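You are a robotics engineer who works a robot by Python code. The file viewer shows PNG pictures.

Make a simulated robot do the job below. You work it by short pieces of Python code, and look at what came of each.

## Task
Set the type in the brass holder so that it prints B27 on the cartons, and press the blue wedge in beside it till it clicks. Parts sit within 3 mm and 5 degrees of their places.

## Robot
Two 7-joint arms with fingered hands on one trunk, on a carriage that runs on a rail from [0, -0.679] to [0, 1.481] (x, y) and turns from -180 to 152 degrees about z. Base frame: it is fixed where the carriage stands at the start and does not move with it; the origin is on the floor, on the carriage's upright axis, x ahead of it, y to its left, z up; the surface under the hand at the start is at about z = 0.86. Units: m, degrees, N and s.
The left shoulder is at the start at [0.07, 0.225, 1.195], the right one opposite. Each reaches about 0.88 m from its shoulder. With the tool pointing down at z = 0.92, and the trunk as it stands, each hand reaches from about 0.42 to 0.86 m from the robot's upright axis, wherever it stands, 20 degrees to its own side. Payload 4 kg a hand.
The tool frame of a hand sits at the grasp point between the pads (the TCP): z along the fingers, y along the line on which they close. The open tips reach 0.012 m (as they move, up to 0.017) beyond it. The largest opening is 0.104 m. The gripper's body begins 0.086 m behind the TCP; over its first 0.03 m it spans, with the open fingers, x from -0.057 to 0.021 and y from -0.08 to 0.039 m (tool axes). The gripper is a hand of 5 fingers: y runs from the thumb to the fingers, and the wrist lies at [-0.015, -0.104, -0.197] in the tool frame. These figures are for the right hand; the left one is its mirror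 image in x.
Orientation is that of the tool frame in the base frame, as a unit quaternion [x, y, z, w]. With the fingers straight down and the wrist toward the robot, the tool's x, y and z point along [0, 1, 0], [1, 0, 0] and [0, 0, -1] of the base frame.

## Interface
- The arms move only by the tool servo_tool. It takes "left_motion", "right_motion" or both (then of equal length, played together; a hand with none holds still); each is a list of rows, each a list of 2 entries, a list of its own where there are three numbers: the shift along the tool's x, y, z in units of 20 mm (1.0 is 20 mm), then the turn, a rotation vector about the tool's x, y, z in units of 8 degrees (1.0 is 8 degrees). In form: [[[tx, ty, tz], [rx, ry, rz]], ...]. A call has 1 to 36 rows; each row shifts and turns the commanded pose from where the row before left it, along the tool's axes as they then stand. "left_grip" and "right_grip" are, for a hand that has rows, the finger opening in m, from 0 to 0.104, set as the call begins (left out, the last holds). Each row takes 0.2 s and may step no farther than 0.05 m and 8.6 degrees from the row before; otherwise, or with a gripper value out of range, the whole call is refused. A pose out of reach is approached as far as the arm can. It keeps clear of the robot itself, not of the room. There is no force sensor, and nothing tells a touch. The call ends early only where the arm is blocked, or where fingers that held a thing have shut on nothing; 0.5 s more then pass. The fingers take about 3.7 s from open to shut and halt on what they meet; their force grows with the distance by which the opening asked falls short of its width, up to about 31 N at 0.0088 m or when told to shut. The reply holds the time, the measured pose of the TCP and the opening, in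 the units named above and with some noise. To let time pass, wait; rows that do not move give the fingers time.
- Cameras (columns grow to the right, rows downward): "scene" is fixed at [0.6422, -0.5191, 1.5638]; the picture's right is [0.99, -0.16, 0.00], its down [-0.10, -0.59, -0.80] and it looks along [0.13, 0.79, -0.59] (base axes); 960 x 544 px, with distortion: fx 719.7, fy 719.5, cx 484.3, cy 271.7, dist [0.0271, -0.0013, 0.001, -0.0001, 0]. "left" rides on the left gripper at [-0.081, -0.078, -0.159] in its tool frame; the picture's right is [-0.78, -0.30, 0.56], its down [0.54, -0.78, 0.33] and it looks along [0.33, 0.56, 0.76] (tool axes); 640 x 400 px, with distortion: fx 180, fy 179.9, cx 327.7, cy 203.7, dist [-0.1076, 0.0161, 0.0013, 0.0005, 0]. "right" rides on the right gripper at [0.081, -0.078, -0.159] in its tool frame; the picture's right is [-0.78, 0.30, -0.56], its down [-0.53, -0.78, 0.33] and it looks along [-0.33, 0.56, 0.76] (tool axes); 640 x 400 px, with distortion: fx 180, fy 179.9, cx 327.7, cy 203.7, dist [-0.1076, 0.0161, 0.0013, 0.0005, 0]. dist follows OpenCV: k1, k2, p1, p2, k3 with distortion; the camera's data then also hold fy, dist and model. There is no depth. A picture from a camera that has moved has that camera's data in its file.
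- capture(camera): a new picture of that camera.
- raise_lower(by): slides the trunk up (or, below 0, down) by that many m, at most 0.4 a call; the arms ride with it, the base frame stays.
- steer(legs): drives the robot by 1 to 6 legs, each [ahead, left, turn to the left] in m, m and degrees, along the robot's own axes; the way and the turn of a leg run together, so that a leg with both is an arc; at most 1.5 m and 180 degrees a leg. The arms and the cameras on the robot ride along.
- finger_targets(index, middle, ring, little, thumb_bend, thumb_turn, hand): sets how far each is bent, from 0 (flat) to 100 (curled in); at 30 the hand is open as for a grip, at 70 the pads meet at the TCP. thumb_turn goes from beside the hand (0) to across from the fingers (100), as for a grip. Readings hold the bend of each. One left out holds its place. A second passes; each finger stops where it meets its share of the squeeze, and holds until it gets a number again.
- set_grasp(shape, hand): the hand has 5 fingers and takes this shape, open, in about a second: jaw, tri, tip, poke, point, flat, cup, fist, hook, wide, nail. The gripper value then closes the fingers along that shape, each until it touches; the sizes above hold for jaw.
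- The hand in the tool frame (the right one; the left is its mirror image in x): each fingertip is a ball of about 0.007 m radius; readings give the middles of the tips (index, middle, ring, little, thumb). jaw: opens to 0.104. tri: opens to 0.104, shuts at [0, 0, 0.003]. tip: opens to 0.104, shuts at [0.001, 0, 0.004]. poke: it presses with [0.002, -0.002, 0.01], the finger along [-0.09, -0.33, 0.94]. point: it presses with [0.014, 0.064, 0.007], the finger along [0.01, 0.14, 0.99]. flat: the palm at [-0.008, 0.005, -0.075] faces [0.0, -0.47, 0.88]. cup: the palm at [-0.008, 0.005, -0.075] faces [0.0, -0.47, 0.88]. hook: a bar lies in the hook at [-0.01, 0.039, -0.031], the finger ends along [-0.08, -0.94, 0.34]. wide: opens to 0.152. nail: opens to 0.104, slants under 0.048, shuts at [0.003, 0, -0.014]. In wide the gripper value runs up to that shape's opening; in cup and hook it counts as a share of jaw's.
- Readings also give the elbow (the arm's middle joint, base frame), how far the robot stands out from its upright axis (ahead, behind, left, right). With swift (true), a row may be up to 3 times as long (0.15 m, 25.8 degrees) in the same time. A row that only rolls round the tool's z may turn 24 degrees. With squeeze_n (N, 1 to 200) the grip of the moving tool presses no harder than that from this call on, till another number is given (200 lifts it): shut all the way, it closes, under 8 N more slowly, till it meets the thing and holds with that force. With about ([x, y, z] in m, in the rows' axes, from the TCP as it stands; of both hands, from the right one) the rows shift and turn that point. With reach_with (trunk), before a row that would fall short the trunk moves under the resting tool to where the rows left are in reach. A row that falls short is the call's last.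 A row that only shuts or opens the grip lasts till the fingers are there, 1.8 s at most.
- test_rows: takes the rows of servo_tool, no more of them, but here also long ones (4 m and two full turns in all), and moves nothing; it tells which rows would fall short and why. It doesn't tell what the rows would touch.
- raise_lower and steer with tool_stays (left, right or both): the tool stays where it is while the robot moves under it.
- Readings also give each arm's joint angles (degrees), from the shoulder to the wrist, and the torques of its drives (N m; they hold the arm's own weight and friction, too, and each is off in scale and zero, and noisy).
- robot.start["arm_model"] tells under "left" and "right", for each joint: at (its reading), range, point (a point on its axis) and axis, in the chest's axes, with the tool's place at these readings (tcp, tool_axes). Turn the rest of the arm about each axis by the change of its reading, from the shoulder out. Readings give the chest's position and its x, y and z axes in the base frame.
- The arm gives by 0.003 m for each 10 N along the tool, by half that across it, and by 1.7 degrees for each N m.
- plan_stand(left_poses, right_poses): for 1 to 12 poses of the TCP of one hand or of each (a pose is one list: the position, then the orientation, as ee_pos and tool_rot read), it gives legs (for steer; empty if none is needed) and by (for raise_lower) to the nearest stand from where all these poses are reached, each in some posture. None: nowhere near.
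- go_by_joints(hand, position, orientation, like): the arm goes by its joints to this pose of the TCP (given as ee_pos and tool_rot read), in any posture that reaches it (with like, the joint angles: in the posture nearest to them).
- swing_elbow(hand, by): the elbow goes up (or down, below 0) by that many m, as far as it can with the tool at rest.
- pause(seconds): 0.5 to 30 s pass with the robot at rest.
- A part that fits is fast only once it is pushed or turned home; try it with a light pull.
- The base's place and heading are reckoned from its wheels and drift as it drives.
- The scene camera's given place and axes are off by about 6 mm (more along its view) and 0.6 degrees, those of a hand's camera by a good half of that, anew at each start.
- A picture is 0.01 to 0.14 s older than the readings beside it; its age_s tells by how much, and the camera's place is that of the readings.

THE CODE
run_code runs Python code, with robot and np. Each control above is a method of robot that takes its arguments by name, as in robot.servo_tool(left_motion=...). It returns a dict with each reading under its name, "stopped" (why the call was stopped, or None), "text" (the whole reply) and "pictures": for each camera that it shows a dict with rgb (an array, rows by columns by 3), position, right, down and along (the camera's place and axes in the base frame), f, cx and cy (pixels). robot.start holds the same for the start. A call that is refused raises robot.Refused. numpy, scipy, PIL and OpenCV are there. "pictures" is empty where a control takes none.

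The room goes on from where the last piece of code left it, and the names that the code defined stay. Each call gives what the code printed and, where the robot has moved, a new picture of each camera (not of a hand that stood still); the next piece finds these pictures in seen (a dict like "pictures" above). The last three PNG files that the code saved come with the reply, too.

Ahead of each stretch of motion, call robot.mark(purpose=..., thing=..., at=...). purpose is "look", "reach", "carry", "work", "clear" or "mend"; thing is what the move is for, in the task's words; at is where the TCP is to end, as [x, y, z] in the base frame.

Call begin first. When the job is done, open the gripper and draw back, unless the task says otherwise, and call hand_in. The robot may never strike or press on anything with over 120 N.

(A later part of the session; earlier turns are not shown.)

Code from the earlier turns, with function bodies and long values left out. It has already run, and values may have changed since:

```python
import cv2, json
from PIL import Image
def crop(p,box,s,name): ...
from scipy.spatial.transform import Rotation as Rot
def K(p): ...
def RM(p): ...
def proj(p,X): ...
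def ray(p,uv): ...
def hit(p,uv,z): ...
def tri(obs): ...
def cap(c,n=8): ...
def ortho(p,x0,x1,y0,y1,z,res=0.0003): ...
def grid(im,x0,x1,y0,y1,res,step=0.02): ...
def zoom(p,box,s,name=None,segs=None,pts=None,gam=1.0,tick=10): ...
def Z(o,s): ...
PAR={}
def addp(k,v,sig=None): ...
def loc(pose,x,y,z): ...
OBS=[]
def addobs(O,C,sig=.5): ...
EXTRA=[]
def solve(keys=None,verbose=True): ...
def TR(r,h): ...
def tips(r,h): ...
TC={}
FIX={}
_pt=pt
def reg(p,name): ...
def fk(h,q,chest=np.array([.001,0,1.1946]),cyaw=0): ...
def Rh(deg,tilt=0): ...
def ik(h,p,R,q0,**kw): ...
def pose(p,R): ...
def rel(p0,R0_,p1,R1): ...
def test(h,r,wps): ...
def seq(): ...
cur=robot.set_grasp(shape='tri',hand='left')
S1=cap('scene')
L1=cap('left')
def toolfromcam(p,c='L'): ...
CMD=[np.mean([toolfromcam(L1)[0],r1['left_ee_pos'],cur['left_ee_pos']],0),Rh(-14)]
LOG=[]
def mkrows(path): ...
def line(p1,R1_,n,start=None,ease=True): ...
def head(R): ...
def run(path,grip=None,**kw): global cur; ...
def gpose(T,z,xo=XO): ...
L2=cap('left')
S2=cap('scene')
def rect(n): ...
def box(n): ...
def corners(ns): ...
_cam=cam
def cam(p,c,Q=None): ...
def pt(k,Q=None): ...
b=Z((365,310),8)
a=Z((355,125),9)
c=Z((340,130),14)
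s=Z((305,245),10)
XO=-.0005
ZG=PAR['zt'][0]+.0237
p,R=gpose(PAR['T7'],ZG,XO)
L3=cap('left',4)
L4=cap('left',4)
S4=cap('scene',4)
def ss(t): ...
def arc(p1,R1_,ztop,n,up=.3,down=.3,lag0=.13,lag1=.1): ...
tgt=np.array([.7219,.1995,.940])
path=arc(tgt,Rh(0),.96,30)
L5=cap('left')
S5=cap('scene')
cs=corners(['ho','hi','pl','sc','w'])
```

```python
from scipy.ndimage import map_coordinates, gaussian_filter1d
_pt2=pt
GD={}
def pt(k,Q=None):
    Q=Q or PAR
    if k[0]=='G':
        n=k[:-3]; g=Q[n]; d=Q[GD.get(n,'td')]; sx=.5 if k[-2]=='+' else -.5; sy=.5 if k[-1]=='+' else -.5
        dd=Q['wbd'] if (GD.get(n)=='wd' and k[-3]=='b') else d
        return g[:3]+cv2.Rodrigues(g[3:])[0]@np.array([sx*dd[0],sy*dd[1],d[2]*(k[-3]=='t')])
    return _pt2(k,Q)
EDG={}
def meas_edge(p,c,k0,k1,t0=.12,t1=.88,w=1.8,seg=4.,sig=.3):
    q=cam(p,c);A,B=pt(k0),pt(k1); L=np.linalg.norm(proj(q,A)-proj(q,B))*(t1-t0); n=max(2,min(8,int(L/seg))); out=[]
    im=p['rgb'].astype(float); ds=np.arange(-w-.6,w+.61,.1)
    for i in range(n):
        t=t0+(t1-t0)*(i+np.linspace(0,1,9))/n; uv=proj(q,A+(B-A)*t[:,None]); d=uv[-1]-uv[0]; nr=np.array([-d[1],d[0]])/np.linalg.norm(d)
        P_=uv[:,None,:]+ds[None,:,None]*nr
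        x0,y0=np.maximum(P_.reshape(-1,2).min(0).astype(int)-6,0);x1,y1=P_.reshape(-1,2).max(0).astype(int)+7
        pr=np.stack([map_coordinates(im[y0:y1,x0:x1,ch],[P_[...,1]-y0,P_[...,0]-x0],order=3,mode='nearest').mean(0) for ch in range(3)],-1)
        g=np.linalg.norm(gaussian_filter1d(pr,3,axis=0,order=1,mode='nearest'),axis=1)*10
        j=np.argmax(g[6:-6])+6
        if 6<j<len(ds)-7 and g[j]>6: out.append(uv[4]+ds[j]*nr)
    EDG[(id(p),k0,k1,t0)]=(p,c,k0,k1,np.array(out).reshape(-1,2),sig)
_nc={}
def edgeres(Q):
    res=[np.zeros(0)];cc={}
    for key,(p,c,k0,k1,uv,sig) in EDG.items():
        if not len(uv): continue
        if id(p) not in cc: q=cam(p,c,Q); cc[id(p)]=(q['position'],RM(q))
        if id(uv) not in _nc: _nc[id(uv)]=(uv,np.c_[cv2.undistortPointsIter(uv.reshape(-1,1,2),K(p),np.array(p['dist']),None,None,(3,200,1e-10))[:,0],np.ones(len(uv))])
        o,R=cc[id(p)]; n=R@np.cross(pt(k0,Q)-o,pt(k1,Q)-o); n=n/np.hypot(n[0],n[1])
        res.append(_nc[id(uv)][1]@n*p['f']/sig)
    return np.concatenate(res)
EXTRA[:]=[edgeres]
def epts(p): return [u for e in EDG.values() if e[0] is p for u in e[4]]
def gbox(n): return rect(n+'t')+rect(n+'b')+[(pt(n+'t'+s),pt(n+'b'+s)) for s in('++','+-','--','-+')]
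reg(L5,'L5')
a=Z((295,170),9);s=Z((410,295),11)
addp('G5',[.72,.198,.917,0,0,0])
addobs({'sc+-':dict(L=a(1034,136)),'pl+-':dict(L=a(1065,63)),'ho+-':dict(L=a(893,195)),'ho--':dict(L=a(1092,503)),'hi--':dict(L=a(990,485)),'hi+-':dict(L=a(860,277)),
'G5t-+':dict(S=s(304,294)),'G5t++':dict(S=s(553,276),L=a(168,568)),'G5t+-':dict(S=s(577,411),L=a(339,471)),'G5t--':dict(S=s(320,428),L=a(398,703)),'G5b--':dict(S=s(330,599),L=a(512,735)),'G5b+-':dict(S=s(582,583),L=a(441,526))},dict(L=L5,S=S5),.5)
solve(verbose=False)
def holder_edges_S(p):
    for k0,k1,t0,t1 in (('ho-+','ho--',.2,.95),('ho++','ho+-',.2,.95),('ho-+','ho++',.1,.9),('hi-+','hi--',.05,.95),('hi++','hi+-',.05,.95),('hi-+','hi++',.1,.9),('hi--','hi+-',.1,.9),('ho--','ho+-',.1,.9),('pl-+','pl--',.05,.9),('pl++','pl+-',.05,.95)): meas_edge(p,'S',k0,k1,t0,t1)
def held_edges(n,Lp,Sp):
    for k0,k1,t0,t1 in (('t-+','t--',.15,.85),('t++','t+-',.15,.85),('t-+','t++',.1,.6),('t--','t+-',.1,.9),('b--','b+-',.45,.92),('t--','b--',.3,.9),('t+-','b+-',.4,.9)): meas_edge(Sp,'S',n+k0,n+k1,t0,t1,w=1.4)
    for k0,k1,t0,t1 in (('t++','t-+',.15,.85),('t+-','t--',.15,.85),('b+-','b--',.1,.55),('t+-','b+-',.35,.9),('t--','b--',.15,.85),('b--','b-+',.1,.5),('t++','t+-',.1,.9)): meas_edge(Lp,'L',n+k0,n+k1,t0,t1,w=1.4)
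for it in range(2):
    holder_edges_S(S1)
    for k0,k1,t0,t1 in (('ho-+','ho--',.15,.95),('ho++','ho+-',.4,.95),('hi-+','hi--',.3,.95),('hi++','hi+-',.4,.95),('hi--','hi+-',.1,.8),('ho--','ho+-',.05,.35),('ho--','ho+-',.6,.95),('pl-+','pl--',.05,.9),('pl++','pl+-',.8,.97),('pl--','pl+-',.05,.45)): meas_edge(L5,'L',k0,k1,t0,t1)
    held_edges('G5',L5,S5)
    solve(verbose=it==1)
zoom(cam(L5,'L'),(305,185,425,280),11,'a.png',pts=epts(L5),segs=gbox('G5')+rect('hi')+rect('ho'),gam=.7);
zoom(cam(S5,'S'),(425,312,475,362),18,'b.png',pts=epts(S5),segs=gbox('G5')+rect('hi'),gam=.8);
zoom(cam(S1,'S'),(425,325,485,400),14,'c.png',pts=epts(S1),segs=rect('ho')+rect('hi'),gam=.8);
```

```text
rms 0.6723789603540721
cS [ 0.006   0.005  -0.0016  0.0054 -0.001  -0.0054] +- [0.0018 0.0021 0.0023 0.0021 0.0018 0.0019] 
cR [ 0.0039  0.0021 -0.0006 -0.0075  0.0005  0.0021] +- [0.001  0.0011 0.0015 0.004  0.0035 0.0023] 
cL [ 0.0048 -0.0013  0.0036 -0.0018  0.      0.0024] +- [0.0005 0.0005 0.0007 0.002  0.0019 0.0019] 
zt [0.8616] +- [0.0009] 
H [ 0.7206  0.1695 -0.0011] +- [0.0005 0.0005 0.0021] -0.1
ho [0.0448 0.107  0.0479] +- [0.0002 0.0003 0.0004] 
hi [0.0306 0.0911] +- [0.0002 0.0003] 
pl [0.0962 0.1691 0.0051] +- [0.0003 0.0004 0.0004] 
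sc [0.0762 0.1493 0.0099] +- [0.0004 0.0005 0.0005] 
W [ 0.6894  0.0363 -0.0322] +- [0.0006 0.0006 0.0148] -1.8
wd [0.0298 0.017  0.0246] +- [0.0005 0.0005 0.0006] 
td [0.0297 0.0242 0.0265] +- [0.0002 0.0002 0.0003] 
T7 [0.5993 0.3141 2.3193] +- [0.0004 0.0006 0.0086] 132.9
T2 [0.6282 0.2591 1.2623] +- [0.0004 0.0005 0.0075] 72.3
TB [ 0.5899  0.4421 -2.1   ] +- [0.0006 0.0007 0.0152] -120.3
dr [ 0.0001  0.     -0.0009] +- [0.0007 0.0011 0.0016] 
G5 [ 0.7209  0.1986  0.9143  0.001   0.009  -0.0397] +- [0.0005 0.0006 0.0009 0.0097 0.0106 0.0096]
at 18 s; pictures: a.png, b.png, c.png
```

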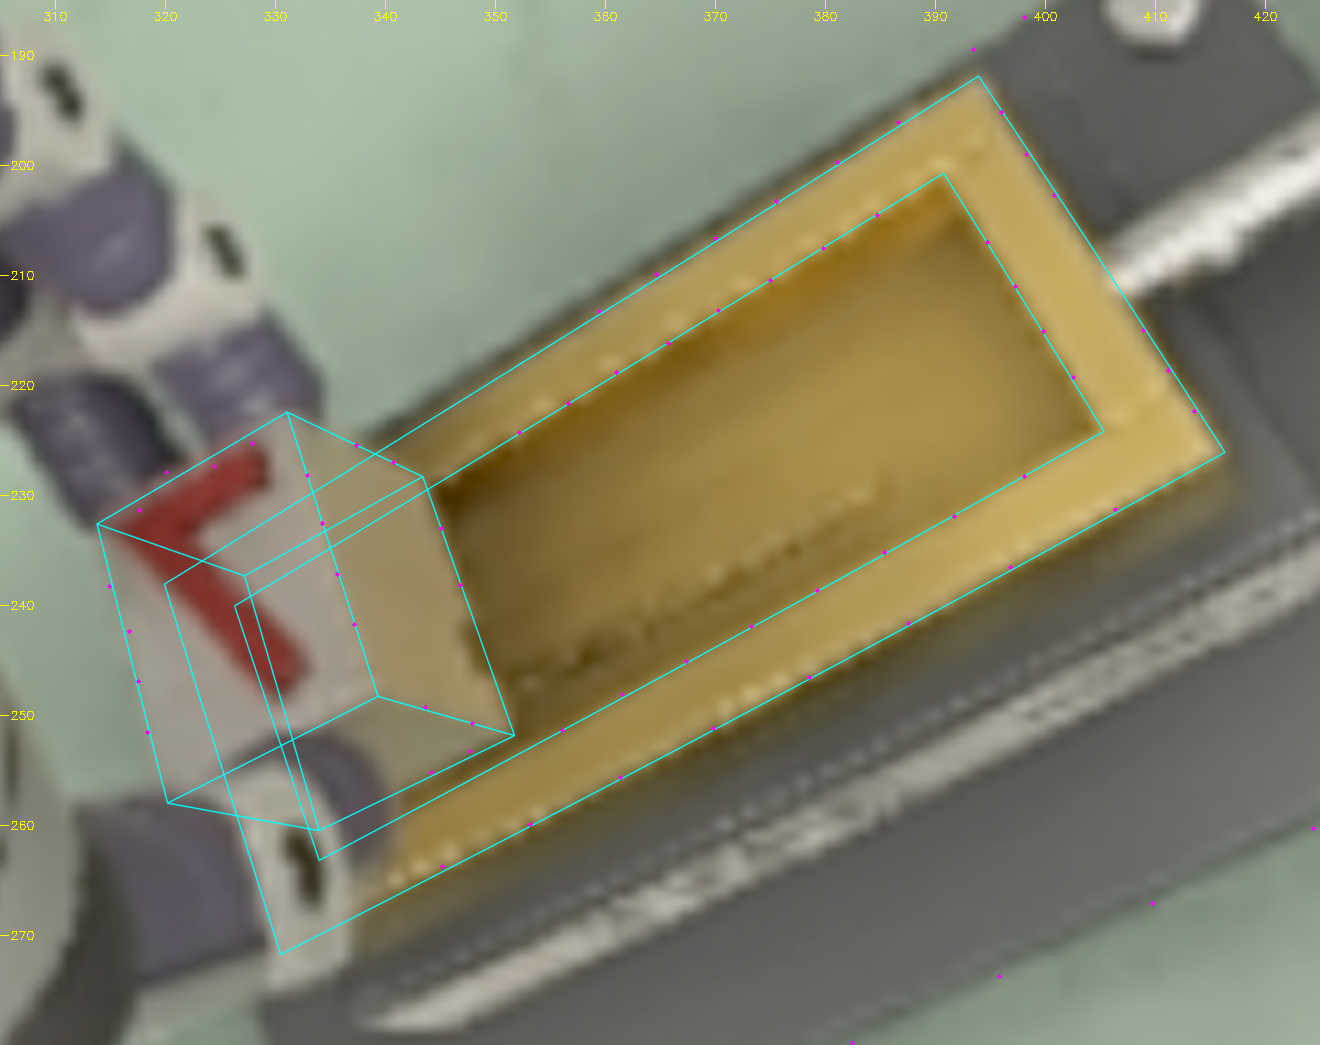

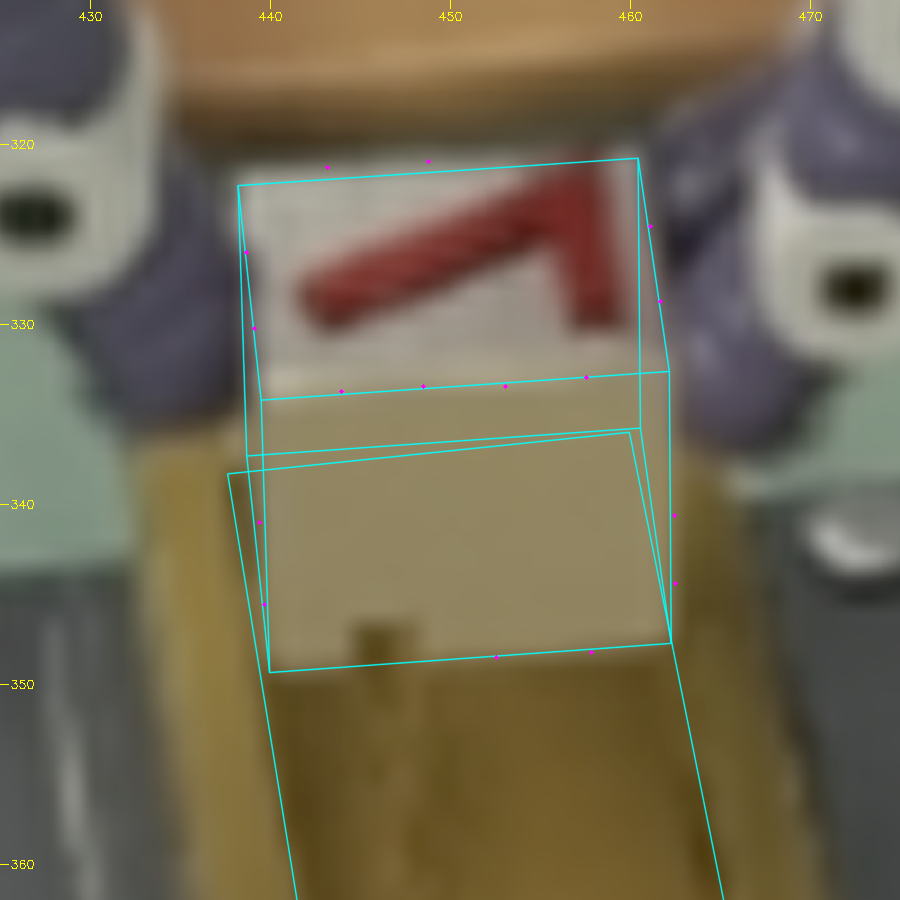

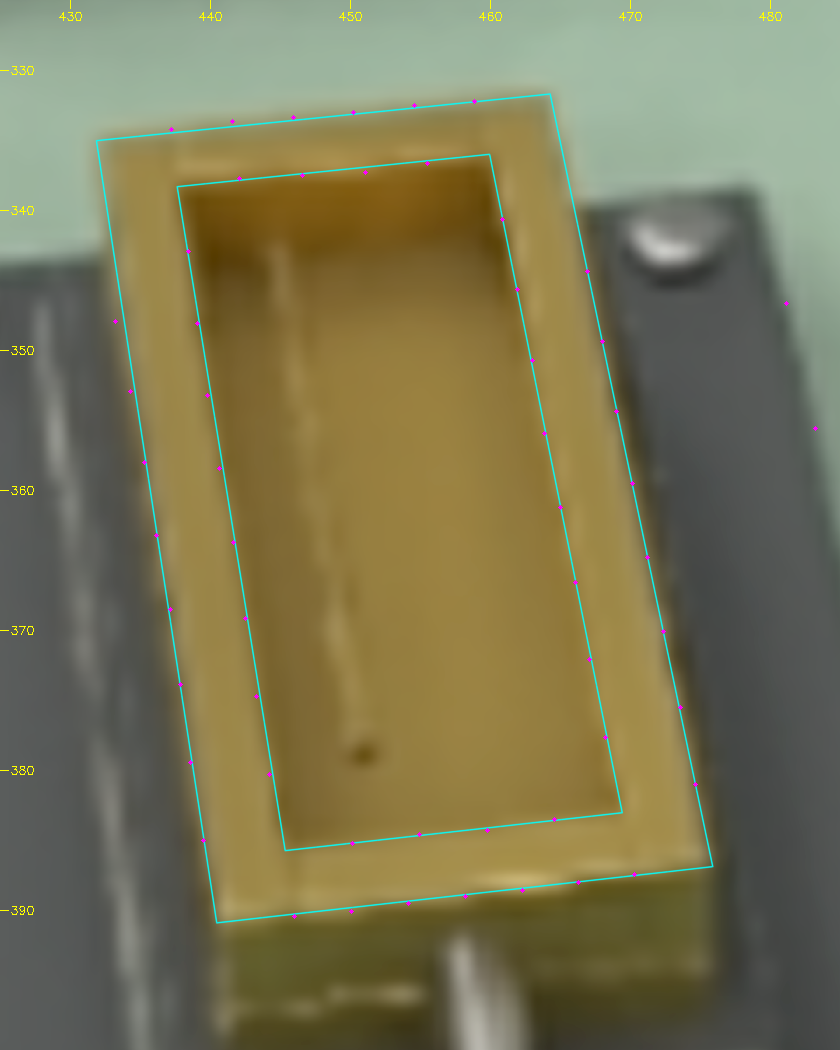

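```python
def correct(n,target,rot=(1,1,1),yaw=None):
    g=PAR[n]; yaw=PAR['H'][2] if yaw is None else yaw
    dR=Rot.from_rotvec((np.array([0,0,yaw])-g[3:])*rot).as_matrix()
    return np.array(target)+dR@(CMD[0]-g[:3]),dR@CMD[1]
HELD={}
def remember(n,Lp):
    q=cam(Lp,'L');R=RM(q); HELD['t']=R@(PAR[n][:3]-q['position']); HELD['R']=R@cv2.Rodrigues(PAR[n][3:])[0]
remember('G5',L5)
HE=[('ho-+','ho--',.15,.95),('ho++','ho+-',.4,.95),('hi-+','hi--',.3,.95),('hi++','hi+-',.4,.95),('hi--','hi+-',.1,.8),('ho--','ho+-',.05,.35),('ho--','ho+-',.6,.95),('pl-+','pl--',.05,.9),('pl++','pl+-',.8,.97),('pl--','pl+-',.05,.45)]
def measure(i,he=None,edges=None,dim='td',show=True):
    Lp=cap('left');Sp=cap('scene'); reg(Lp,'L%d'%i); n='G%d'%i; globals()['L%d'%i]=Lp; globals()['S%d'%i]=Sp; GD[n]=dim
    for it in range(2):
        for e in he or HE: meas_edge(Lp,'L',*e,w=2.2 if it==0 else 1.4)
        solve(['nL%d'%i],False)
    q=cam(Lp,'L');R=RM(q); addp(n,np.r_[q['position']+R.T@HELD['t'],cv2.Rodrigues(R.T@HELD['R'])[0].ravel()],[.003]*3+[.1]*3)
    ref=np.array([PAR['H'][0],PAR['H'][1],PAR['zt'][0]+PAR['ho'][2]])
    print('rigid pred rel rim centre mm',np.round((PAR[n][:3]-ref)*1000,2),np.round(np.degrees(PAR[n][3:]),2),'pose noise',PAR['nL%d'%i])
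    for it in range(2):
        (edges or held_edges)(n,Lp,Sp); solve([n,'nL%d'%i],False)
    print('fit        rel rim centre mm',np.round((PAR[n][:3]-ref)*1000,2),np.round(np.degrees(PAR[n][3:]),2))
    if show:
        zoom(cam(Lp,'L'),(300,200,390,280),11,'a.png',pts=epts(Lp),segs=gbox(n)+rect('hi'),gam=.7)
        u,v=proj(cam(Sp,'S'),PAR[n][:3])
        zoom(cam(Sp,'S'),(u-26,v-32,u+26,v+20),16,'b.png',pts=epts(Sp)+corners([n+'t',n+'b']),gam=.8)
    return n
p,R=correct('G5',[PAR['H'][0],.1995,.9113],rot=(0,0,1))
run(line(p,R,4))
measure(6)
```

```text
stopped None | t 19.2 cmd [0.7216 0.2004 0.937 ] meas-cmd mm [-1.5 -1.1 -0.1] rot err [ 0.09 -0.24  0.06] open 0.0251
 tips [[-0.0093, 0.0167, 0.0042], [0.0088, 0.0185, 0.0027], [0.0011, -0.0216, 0.0039]] q [102.7, 55.3, -118.8, 89.7, 62.5, -50.6, 65.0] tq [15.67, -3.35, 6.7, -1.31, -0.43, 0.4, 0.03] chest [-0.0005, -0.0007, 1.1939]
rigid pred rel rim centre mm [-0.83 29.43  1.33] [ 0.06  0.5  -0.09] pose noise [ 0.0006  0.0004 -0.0009  0.0005 -0.0008  0.0005]
fit        rel rim centre mm [-1.29 30.02  2.02] [ 0.59  0.   -2.58]
at 19 s; pictures: scene, a.png, b.png
```

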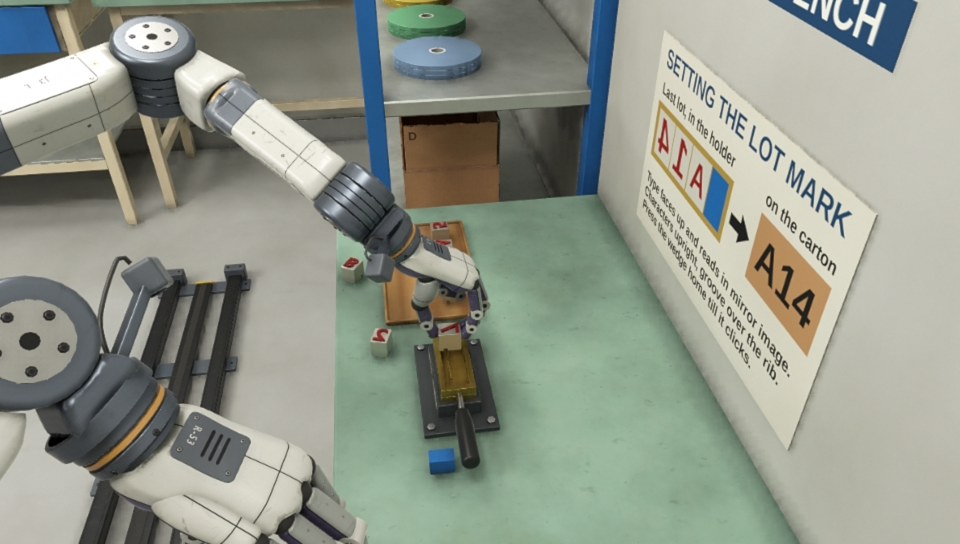

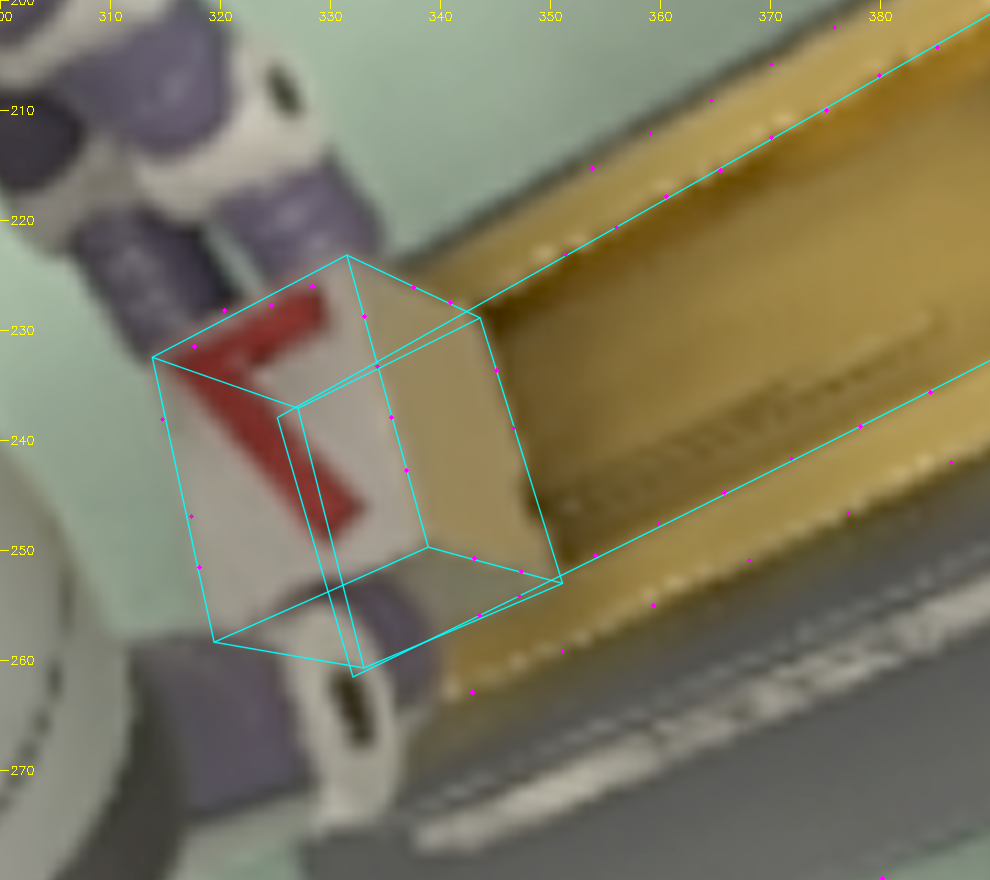

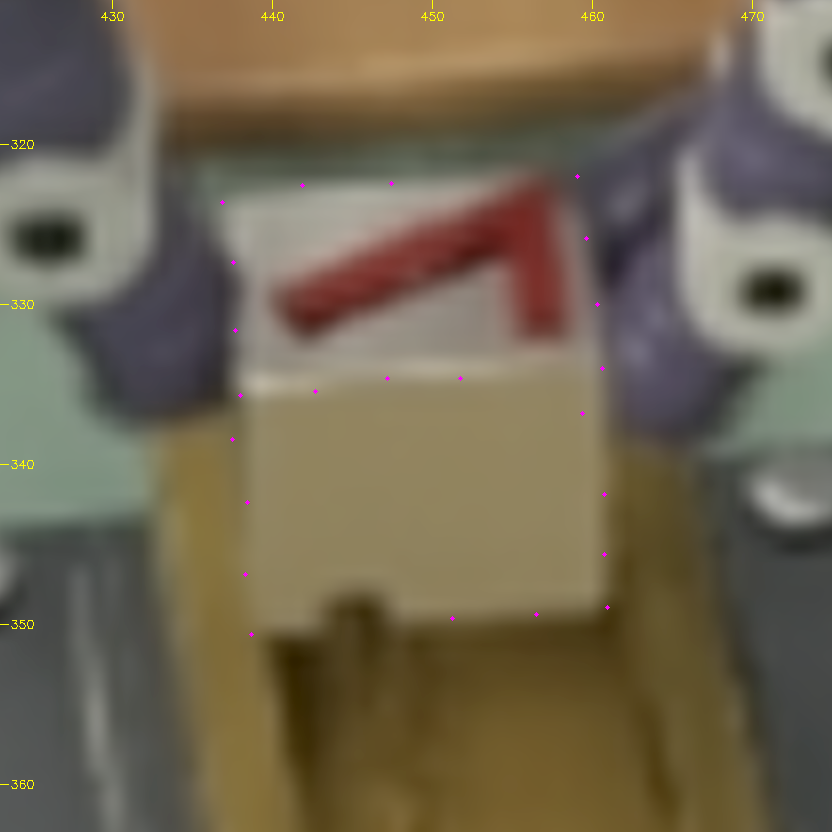

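```python
L6b=cap('left')
def norm(p,box):
    q=dict(p); g=p['rgb'].astype(float); m=g[box[1]+20:box[3]-20,box[0]+15:box[2]-20].mean(); q['rgb']=np.clip(g*125/m,0,255).astype(np.uint8); return q
bx=(300,200,358,280)
ims=[zoom(norm(p,bx),bx,8,pts=[(315.5,233),(329,228),(333,246),(332.5,263.5),(325.5,208),(352,251.7)]) for p in (L3,L4,L5,L6)]
Image.fromarray(np.vstack([np.hstack(ims[:2]),np.hstack(ims[2:])])).save('a.png')
def redmom(p,box):
    g=p['rgb'][box[1]:box[3],box[0]:box[2]].astype(float); w=np.clip(((g[...,0]-g[...,1])/(g[...,0]+g[...,1]+1)-.15)/.15,0,1)
    y,x=np.mgrid[box[1]:box[3],box[0]:box[2]]; m=w.sum(); cx=(w*x).sum()/m; cy=(w*y).sum()/m
    a=(w*(x-cx)**2).sum();b=(w*(x-cx)*(y-cy)).sum();c=(w*(y-cy)**2).sum()
    return np.round([m,cx,cy,np.degrees(.5*np.arctan2(2*b,a-c))],2)
for p in (L3,L4,L5,L6,L6b): print(redmom(p,(312,220,337,252)))
print([ (l[2]['left_bend']) for l in LOG])
```

```text
[136.09 323.88 234.99  62.14]
[132.19 324.88 236.71  67.18]
[150.48 324.31 236.12  67.59]
[148.99 324.31 236.73  68.75]
[149.13 324.31 236.74  68.77]
[[52.0, 53.0, 95.0, 96.0, 51.0, 100.0], [52.0, 53.0, 95.0, 96.0, 51.0, 100.0], [61.0, 61.0, 100.0, 100.0, 58.0, 100.0], [61.0, 61.0, 100.0, 100.0, 58.0, 100.0], [62.0, 61.0, 100.0, 100.0, 59.0, 100.0]]
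at 19 s; pictures: a.png
```

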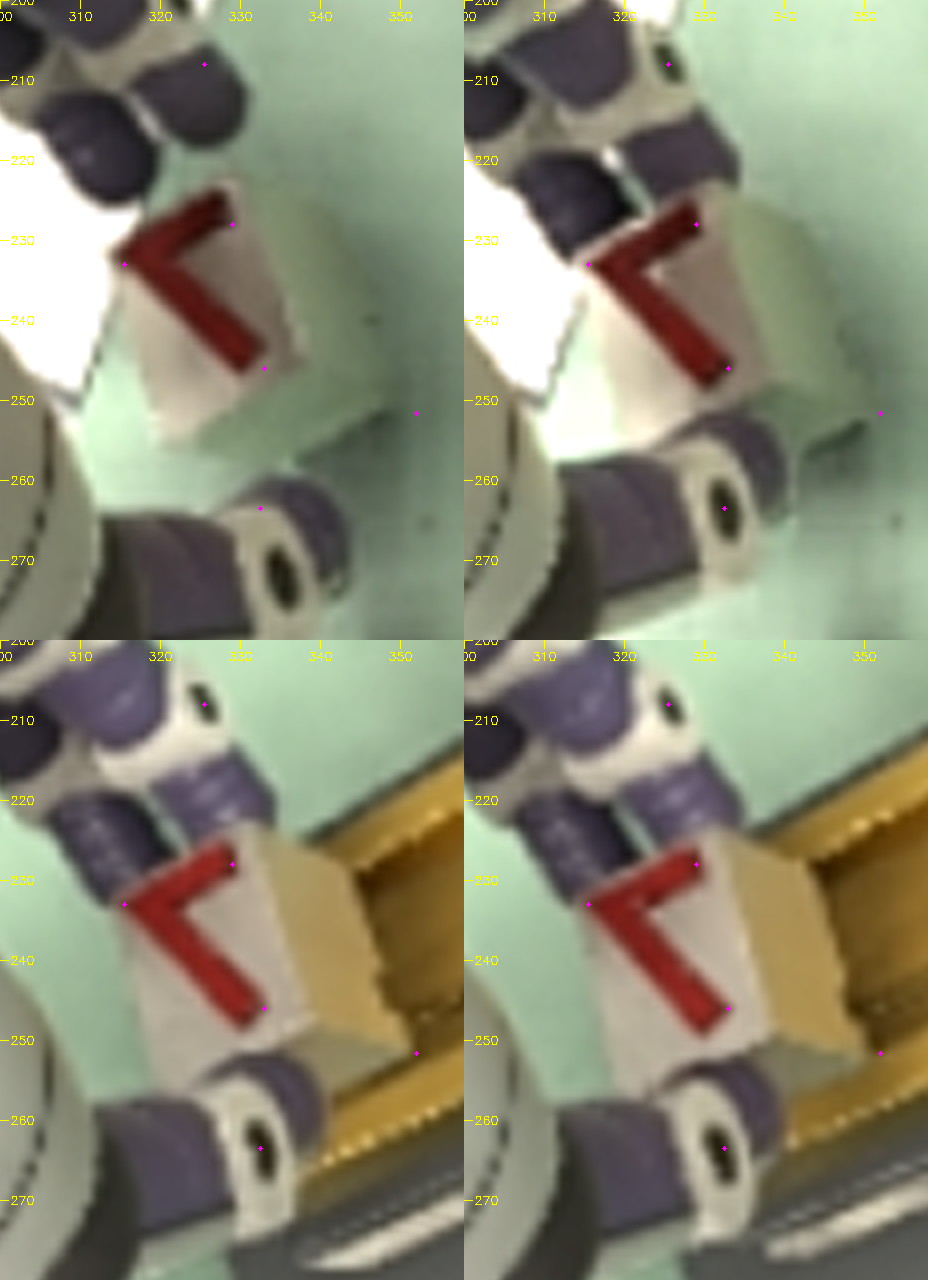

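```python
remember('G6',L6)
ZR=PAR['zt'][0]+PAR['ho'][2]
p,R=correct('G6',[PAR['H'][0],.2000,ZR+.001],rot=(0,0,.9))
run(line(p,R,3))
measure(7); print(redmom(L7,(312,220,337,252)))
```

```text
stopped None | t 20.1 cmd [0.7228 0.201  0.936 ] meas-cmd mm [-0.8 -0.2  1.6] rot err [-0.08 -0.08 -0.01] open 0.0246
 tips [[-0.0093, 0.0167, 0.0042], [0.0088, 0.0185, 0.0027], [0.0011, -0.0216, 0.0039]] q [102.4, 54.8, -118.6, 89.3, 61.8, -51.9, 67.6] tq [15.85, -2.28, 6.47, -0.81, -0.59, 0.23, 0.09] chest [-0.0004, -0.0008, 1.1939]
rigid pred rel rim centre mm [ 0.61 30.73  0.65] [ 0.59 -0.   -0.24] pose noise [ 0.0008  0.     -0.0001 -0.0003 -0.0008  0.0007]
fit        rel rim centre mm [ 0.08 30.77  0.93] [ 0.99  1.36 -0.85]
[149.99 324.36 236.77  67.63]
at 20 s; pictures: scene, a.png, b.png
```

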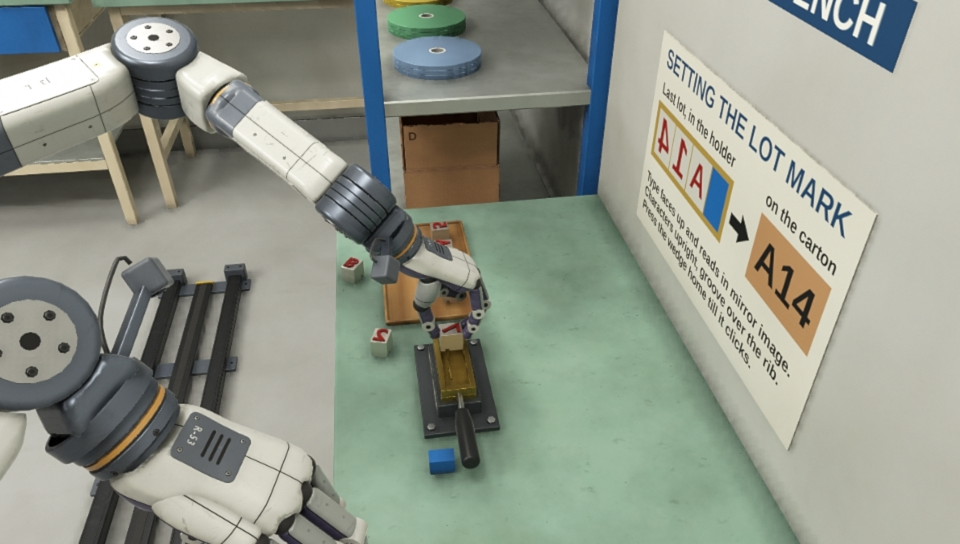

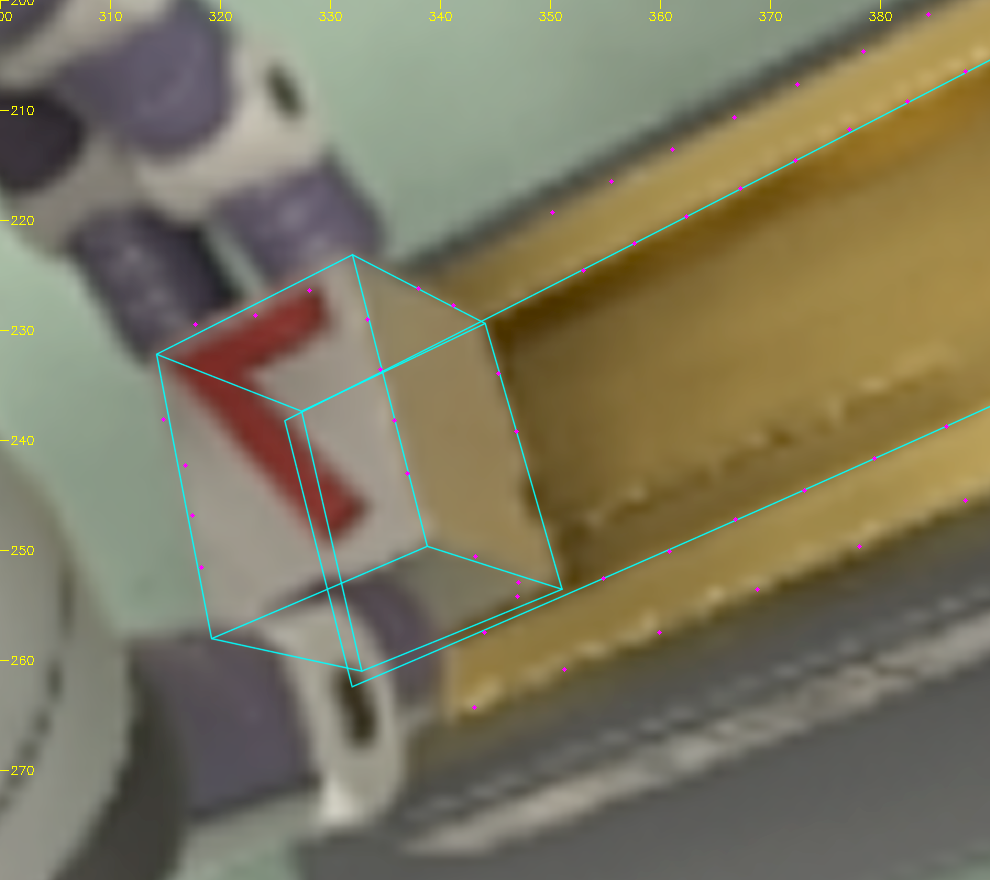

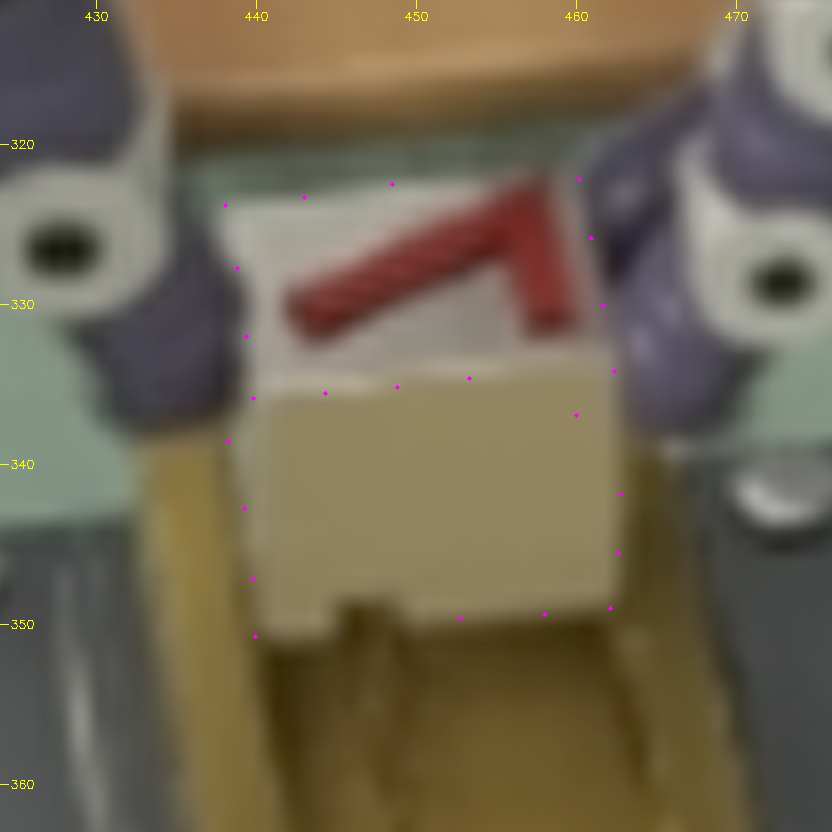

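```python
remember('G7',L7)
run(line(CMD[0]+[-.0001,0,-.0042],CMD[1],4))
measure(8); print(redmom(L8,(312,220,337,252)))
```

```text
stopped None | t 21.4 cmd [0.7227 0.201  0.9318] meas-cmd mm [-1.2  1.   0.3] rot err [-0.08 -0.08 -0.01] open 0.0247
 tips [[-0.0093, 0.0167, 0.0042], [0.0088, 0.0185, 0.0027], [-0.0007, -0.022, 0.0032]] q [101.9, 54.8, -118.6, 89.1, 61.4, -51.4, 67.8] tq [16.28, -2.01, 6.31, -0.84, -0.5, 0.16, 0.11] chest [-0.0006, -0.0008, 1.1939]
rigid pred rel rim centre mm [ 0.09 31.76 -3.7 ] [ 0.82  1.32 -0.87] pose noise [ 0.0011  0.0004 -0.001   0.0011 -0.0003  0.    ]
fit        rel rim centre mm [ 0.68 31.44 -3.86] [-0.25 -0.48  0.6 ]
[147.85 324.46 236.75  67.96]
at 21 s; pictures: scene, left, a.png, b.png
```

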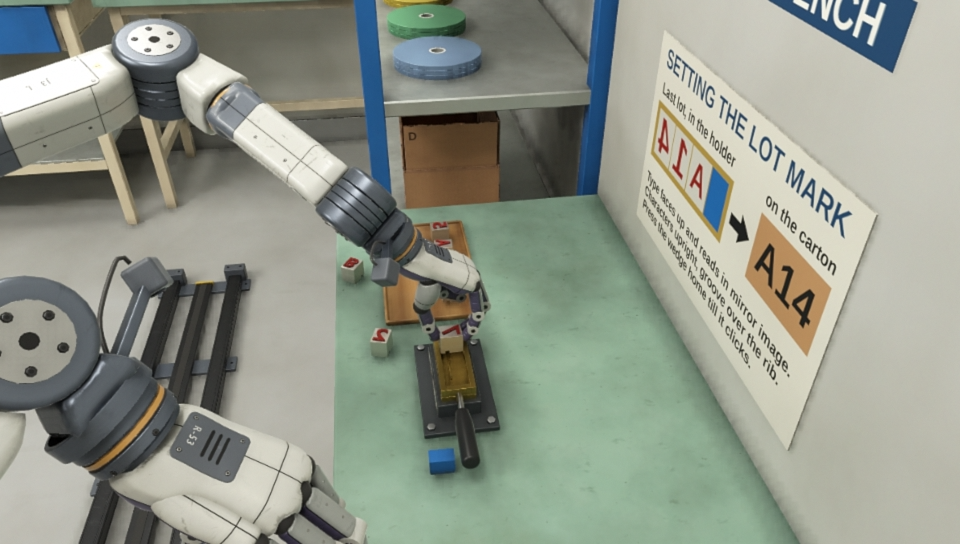

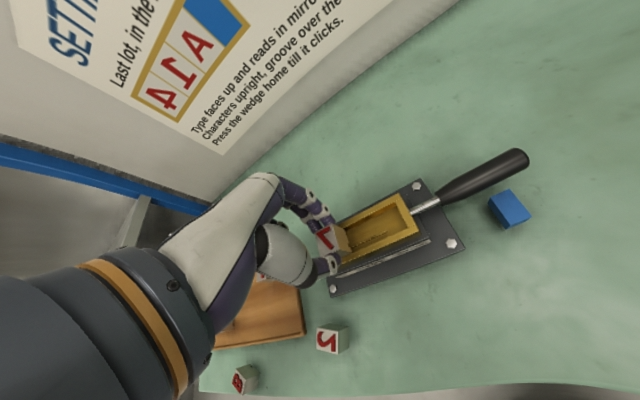

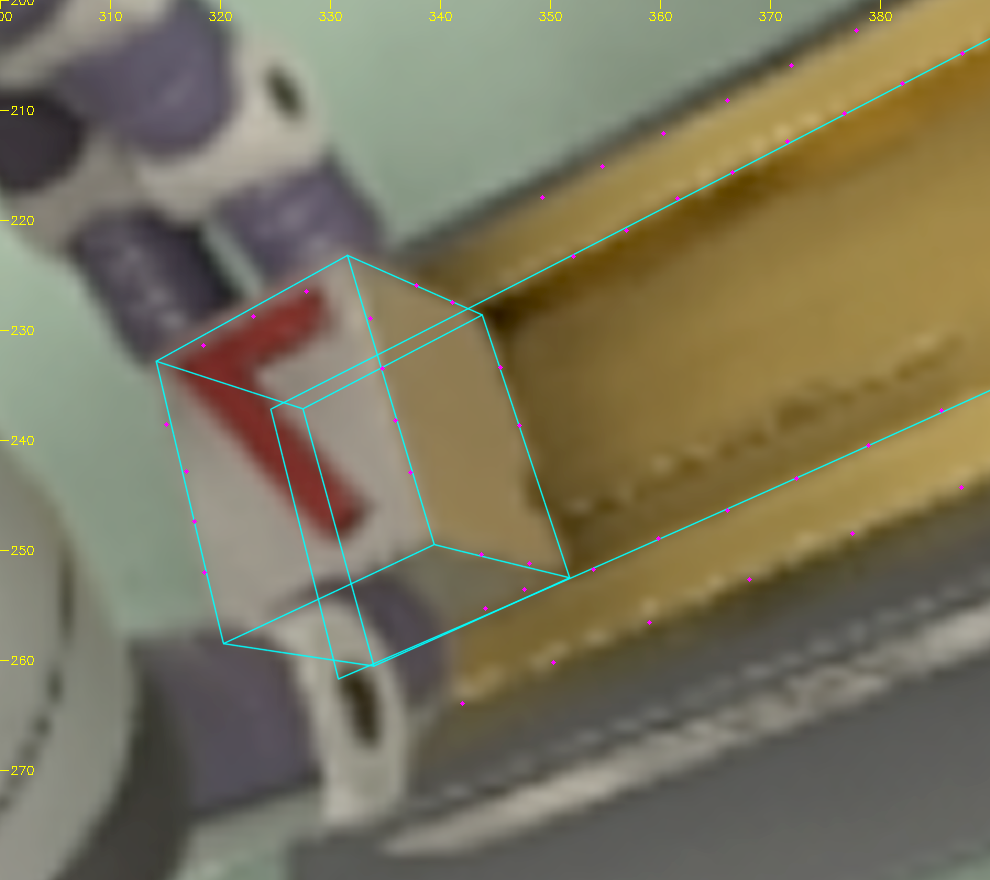

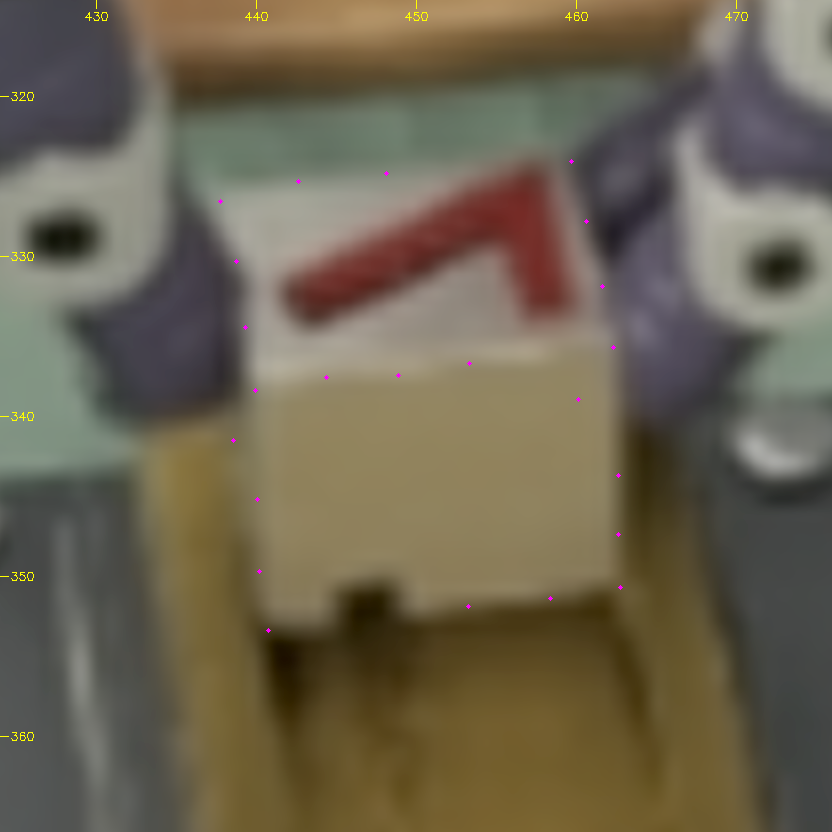

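```python
p0=CMD[0].copy();R=CMD[1]
run([(p0+np.array(d)/1000,R) for d in ([0,0,-1.5],[0,0,-3.5],[0,0.2,-5.5],[0,1,-6.6],[0,2,-7],[0,2.6,-7.4],[0,2.6,-7.8])])
measure(9); print(redmom(L9,(312,220,337,252)))
```

```text
stopped None | t 23.5 cmd [0.7227 0.2036 0.924 ] meas-cmd mm [-1.7  1.4  0.7] rot err [-0.16 -0.17 -0.01] open 0.0246
 tips [[-0.0093, 0.0167, 0.0042], [0.0088, 0.0185, 0.0027], [-0.0007, -0.022, 0.0032]] q [101.8, 54.7, -120.2, 88.9, 60.8, -49.8, 68.8] tq [14.92, -1.81, 5.7, -0.74, -0.36, -0.05, 0.01] chest [0.0005, -0.0005, 1.1973]
rigid pred rel rim centre mm [ -0.26  34.32 -11.48] [ 0.9   1.26 -0.85] pose noise [ 0.001  -0.0001 -0.0006 -0.     -0.0007  0.0003]
fit        rel rim centre mm [  0.3   33.49 -11.27] [ 0.01 -0.21  1.08]
[150.08 324.59 236.64  67.15]
at 24 s; pictures: scene, left, a.png, b.png
```

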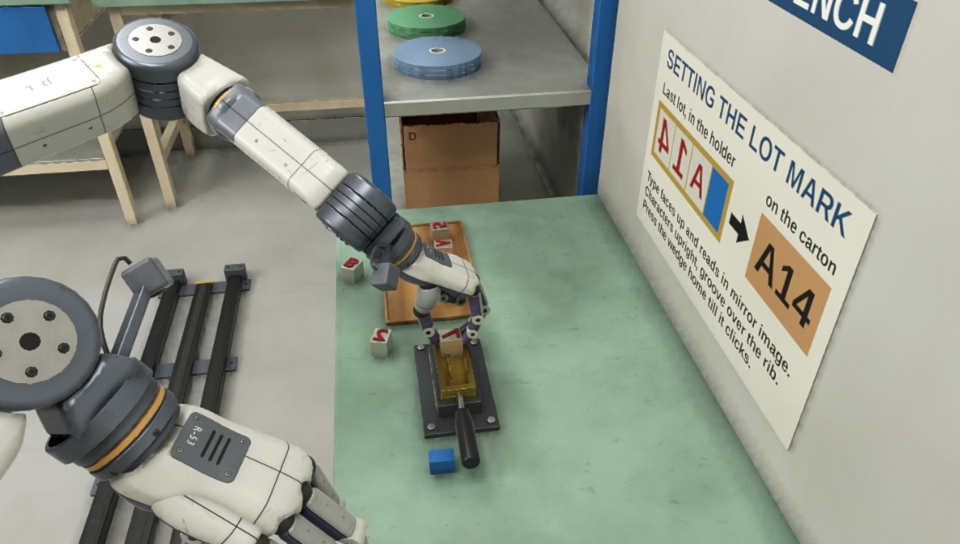

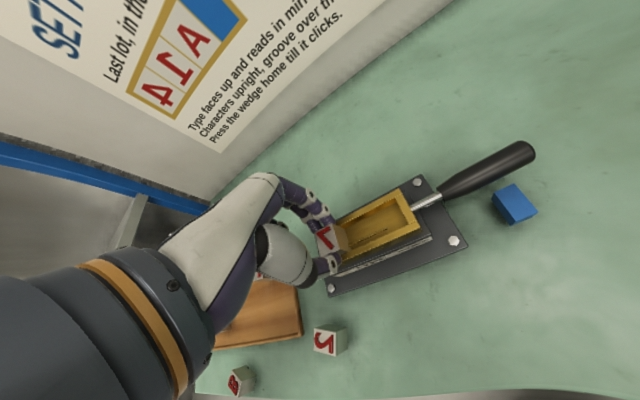

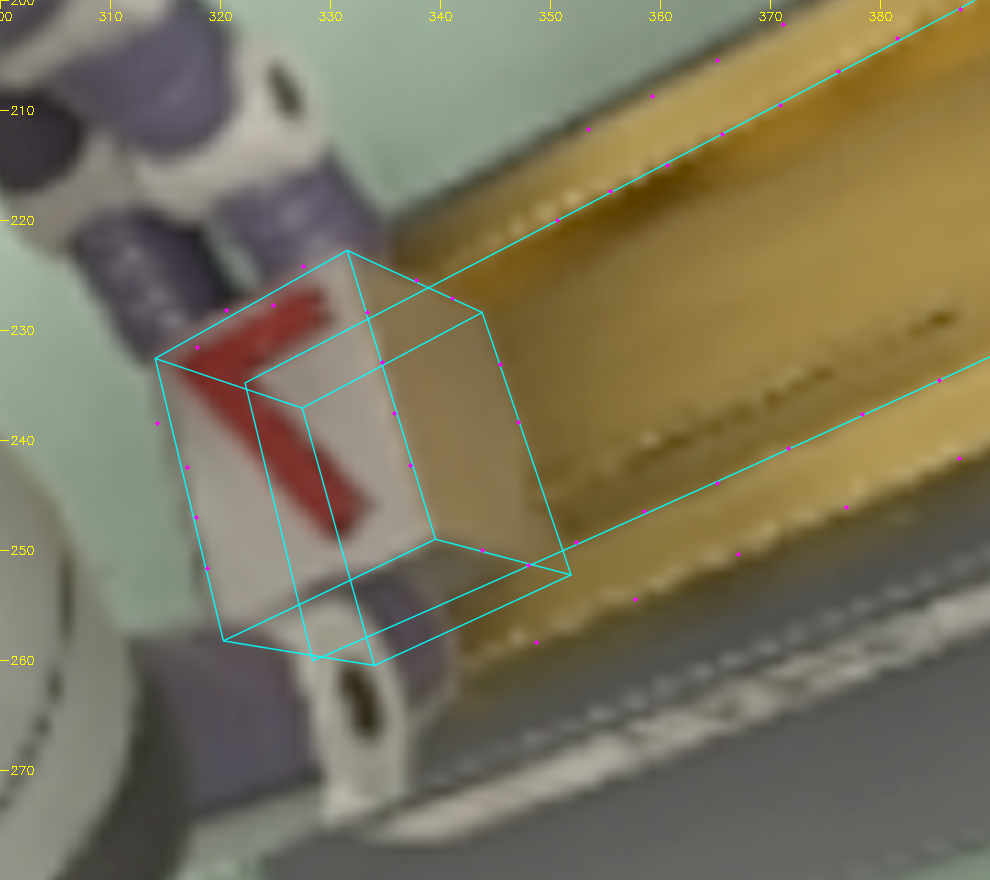

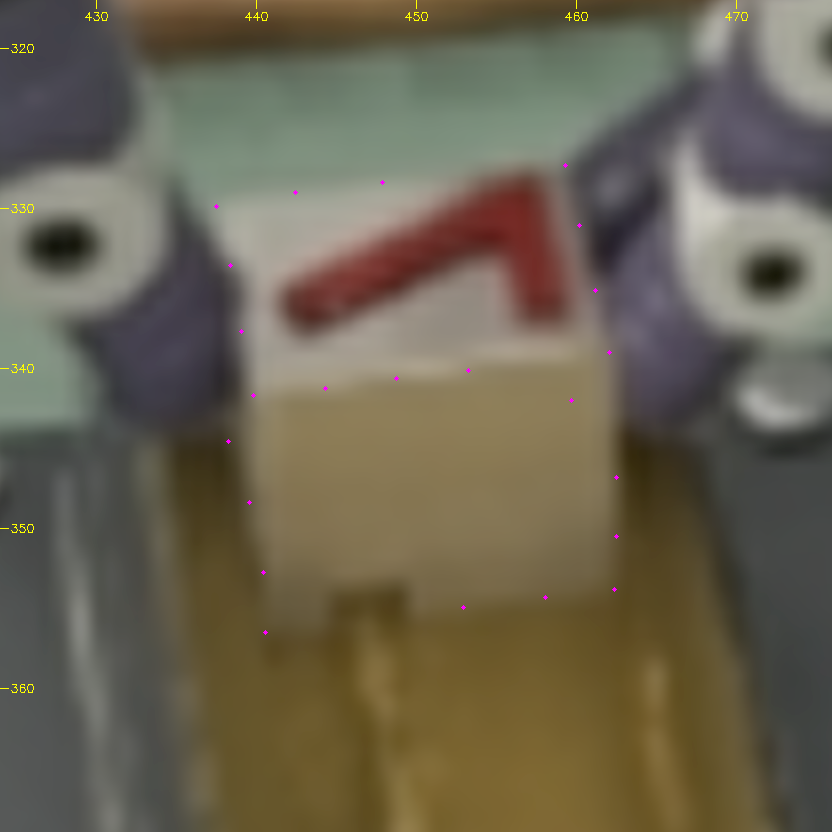

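```python
robot.mark(purpose='clear',thing='type 7',at=(CMD[0]+[0,0,.03]).tolist())
run([(CMD[0],CMD[1])],grip=.046)
p,R=gpose(PAR['T2'],ZG,XO); p=p+R[:,1]*.001
robot.mark(purpose='reach',thing='type 2',at=p.tolist())
path=arc(p,R,.958,22,up=.27,down=.45,lag0=.16,lag1=.2)
print(np.abs(np.array(mkrows(path))).max(0))
run(path)
L10=cap('left',4);S10=cap('scene',4)
zoom(cam(L10,'L'),(300,195,380,290),10,'a.png',pts=corners(['T2','T2b']),gam=.7);
zoom(cam(S10,'S'),(355,300,485,375),9,'b.png',pts=corners(['T2','T2b','G9t','G9b']));
```

```text
stopped None | t 25.1 cmd [0.7227 0.2036 0.924 ] meas-cmd mm [-1.6  1.1  0.3] rot err [-0.08 -0.08 -0.01] open 0.0465
 tips [[-0.0092, 0.0298, 0.0043], [0.008, 0.0299, 0.0037], [-0.0003, -0.0318, 0.003]] q [101.8, 54.7, -120.3, 89.0, 60.8, -49.9, 68.9] tq [15.92, -3.11, 6.29, -1.26, -0.45, 0.29, 0.05] chest [0.0004, -0.0004, 1.1972]
[[0.5049 0.3081 0.5439]
 [0.     0.     0.8271]]
stopped None | t 30.0 cmd [0.628  0.2602 0.8854] meas-cmd mm [-1.   1.6 -0.2] rot err [ 0.1  -0.13 -0.16] open 0.0465
 tips [[-0.0092, 0.0298, 0.0043], [0.008, 0.0299, 0.0037], [-0.0003, -0.0318, 0.003]] q [98.6, 51.5, -121.5, 95.6, 64.9, -89.9, 134.4] tq [14.76, -1.75, 5.33, -0.54, -0.52, -0.42, 0.08] chest [0.0003, -0.0002, 1.1929]
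at 30 s; pictures: scene, left, a.png, b.png
```

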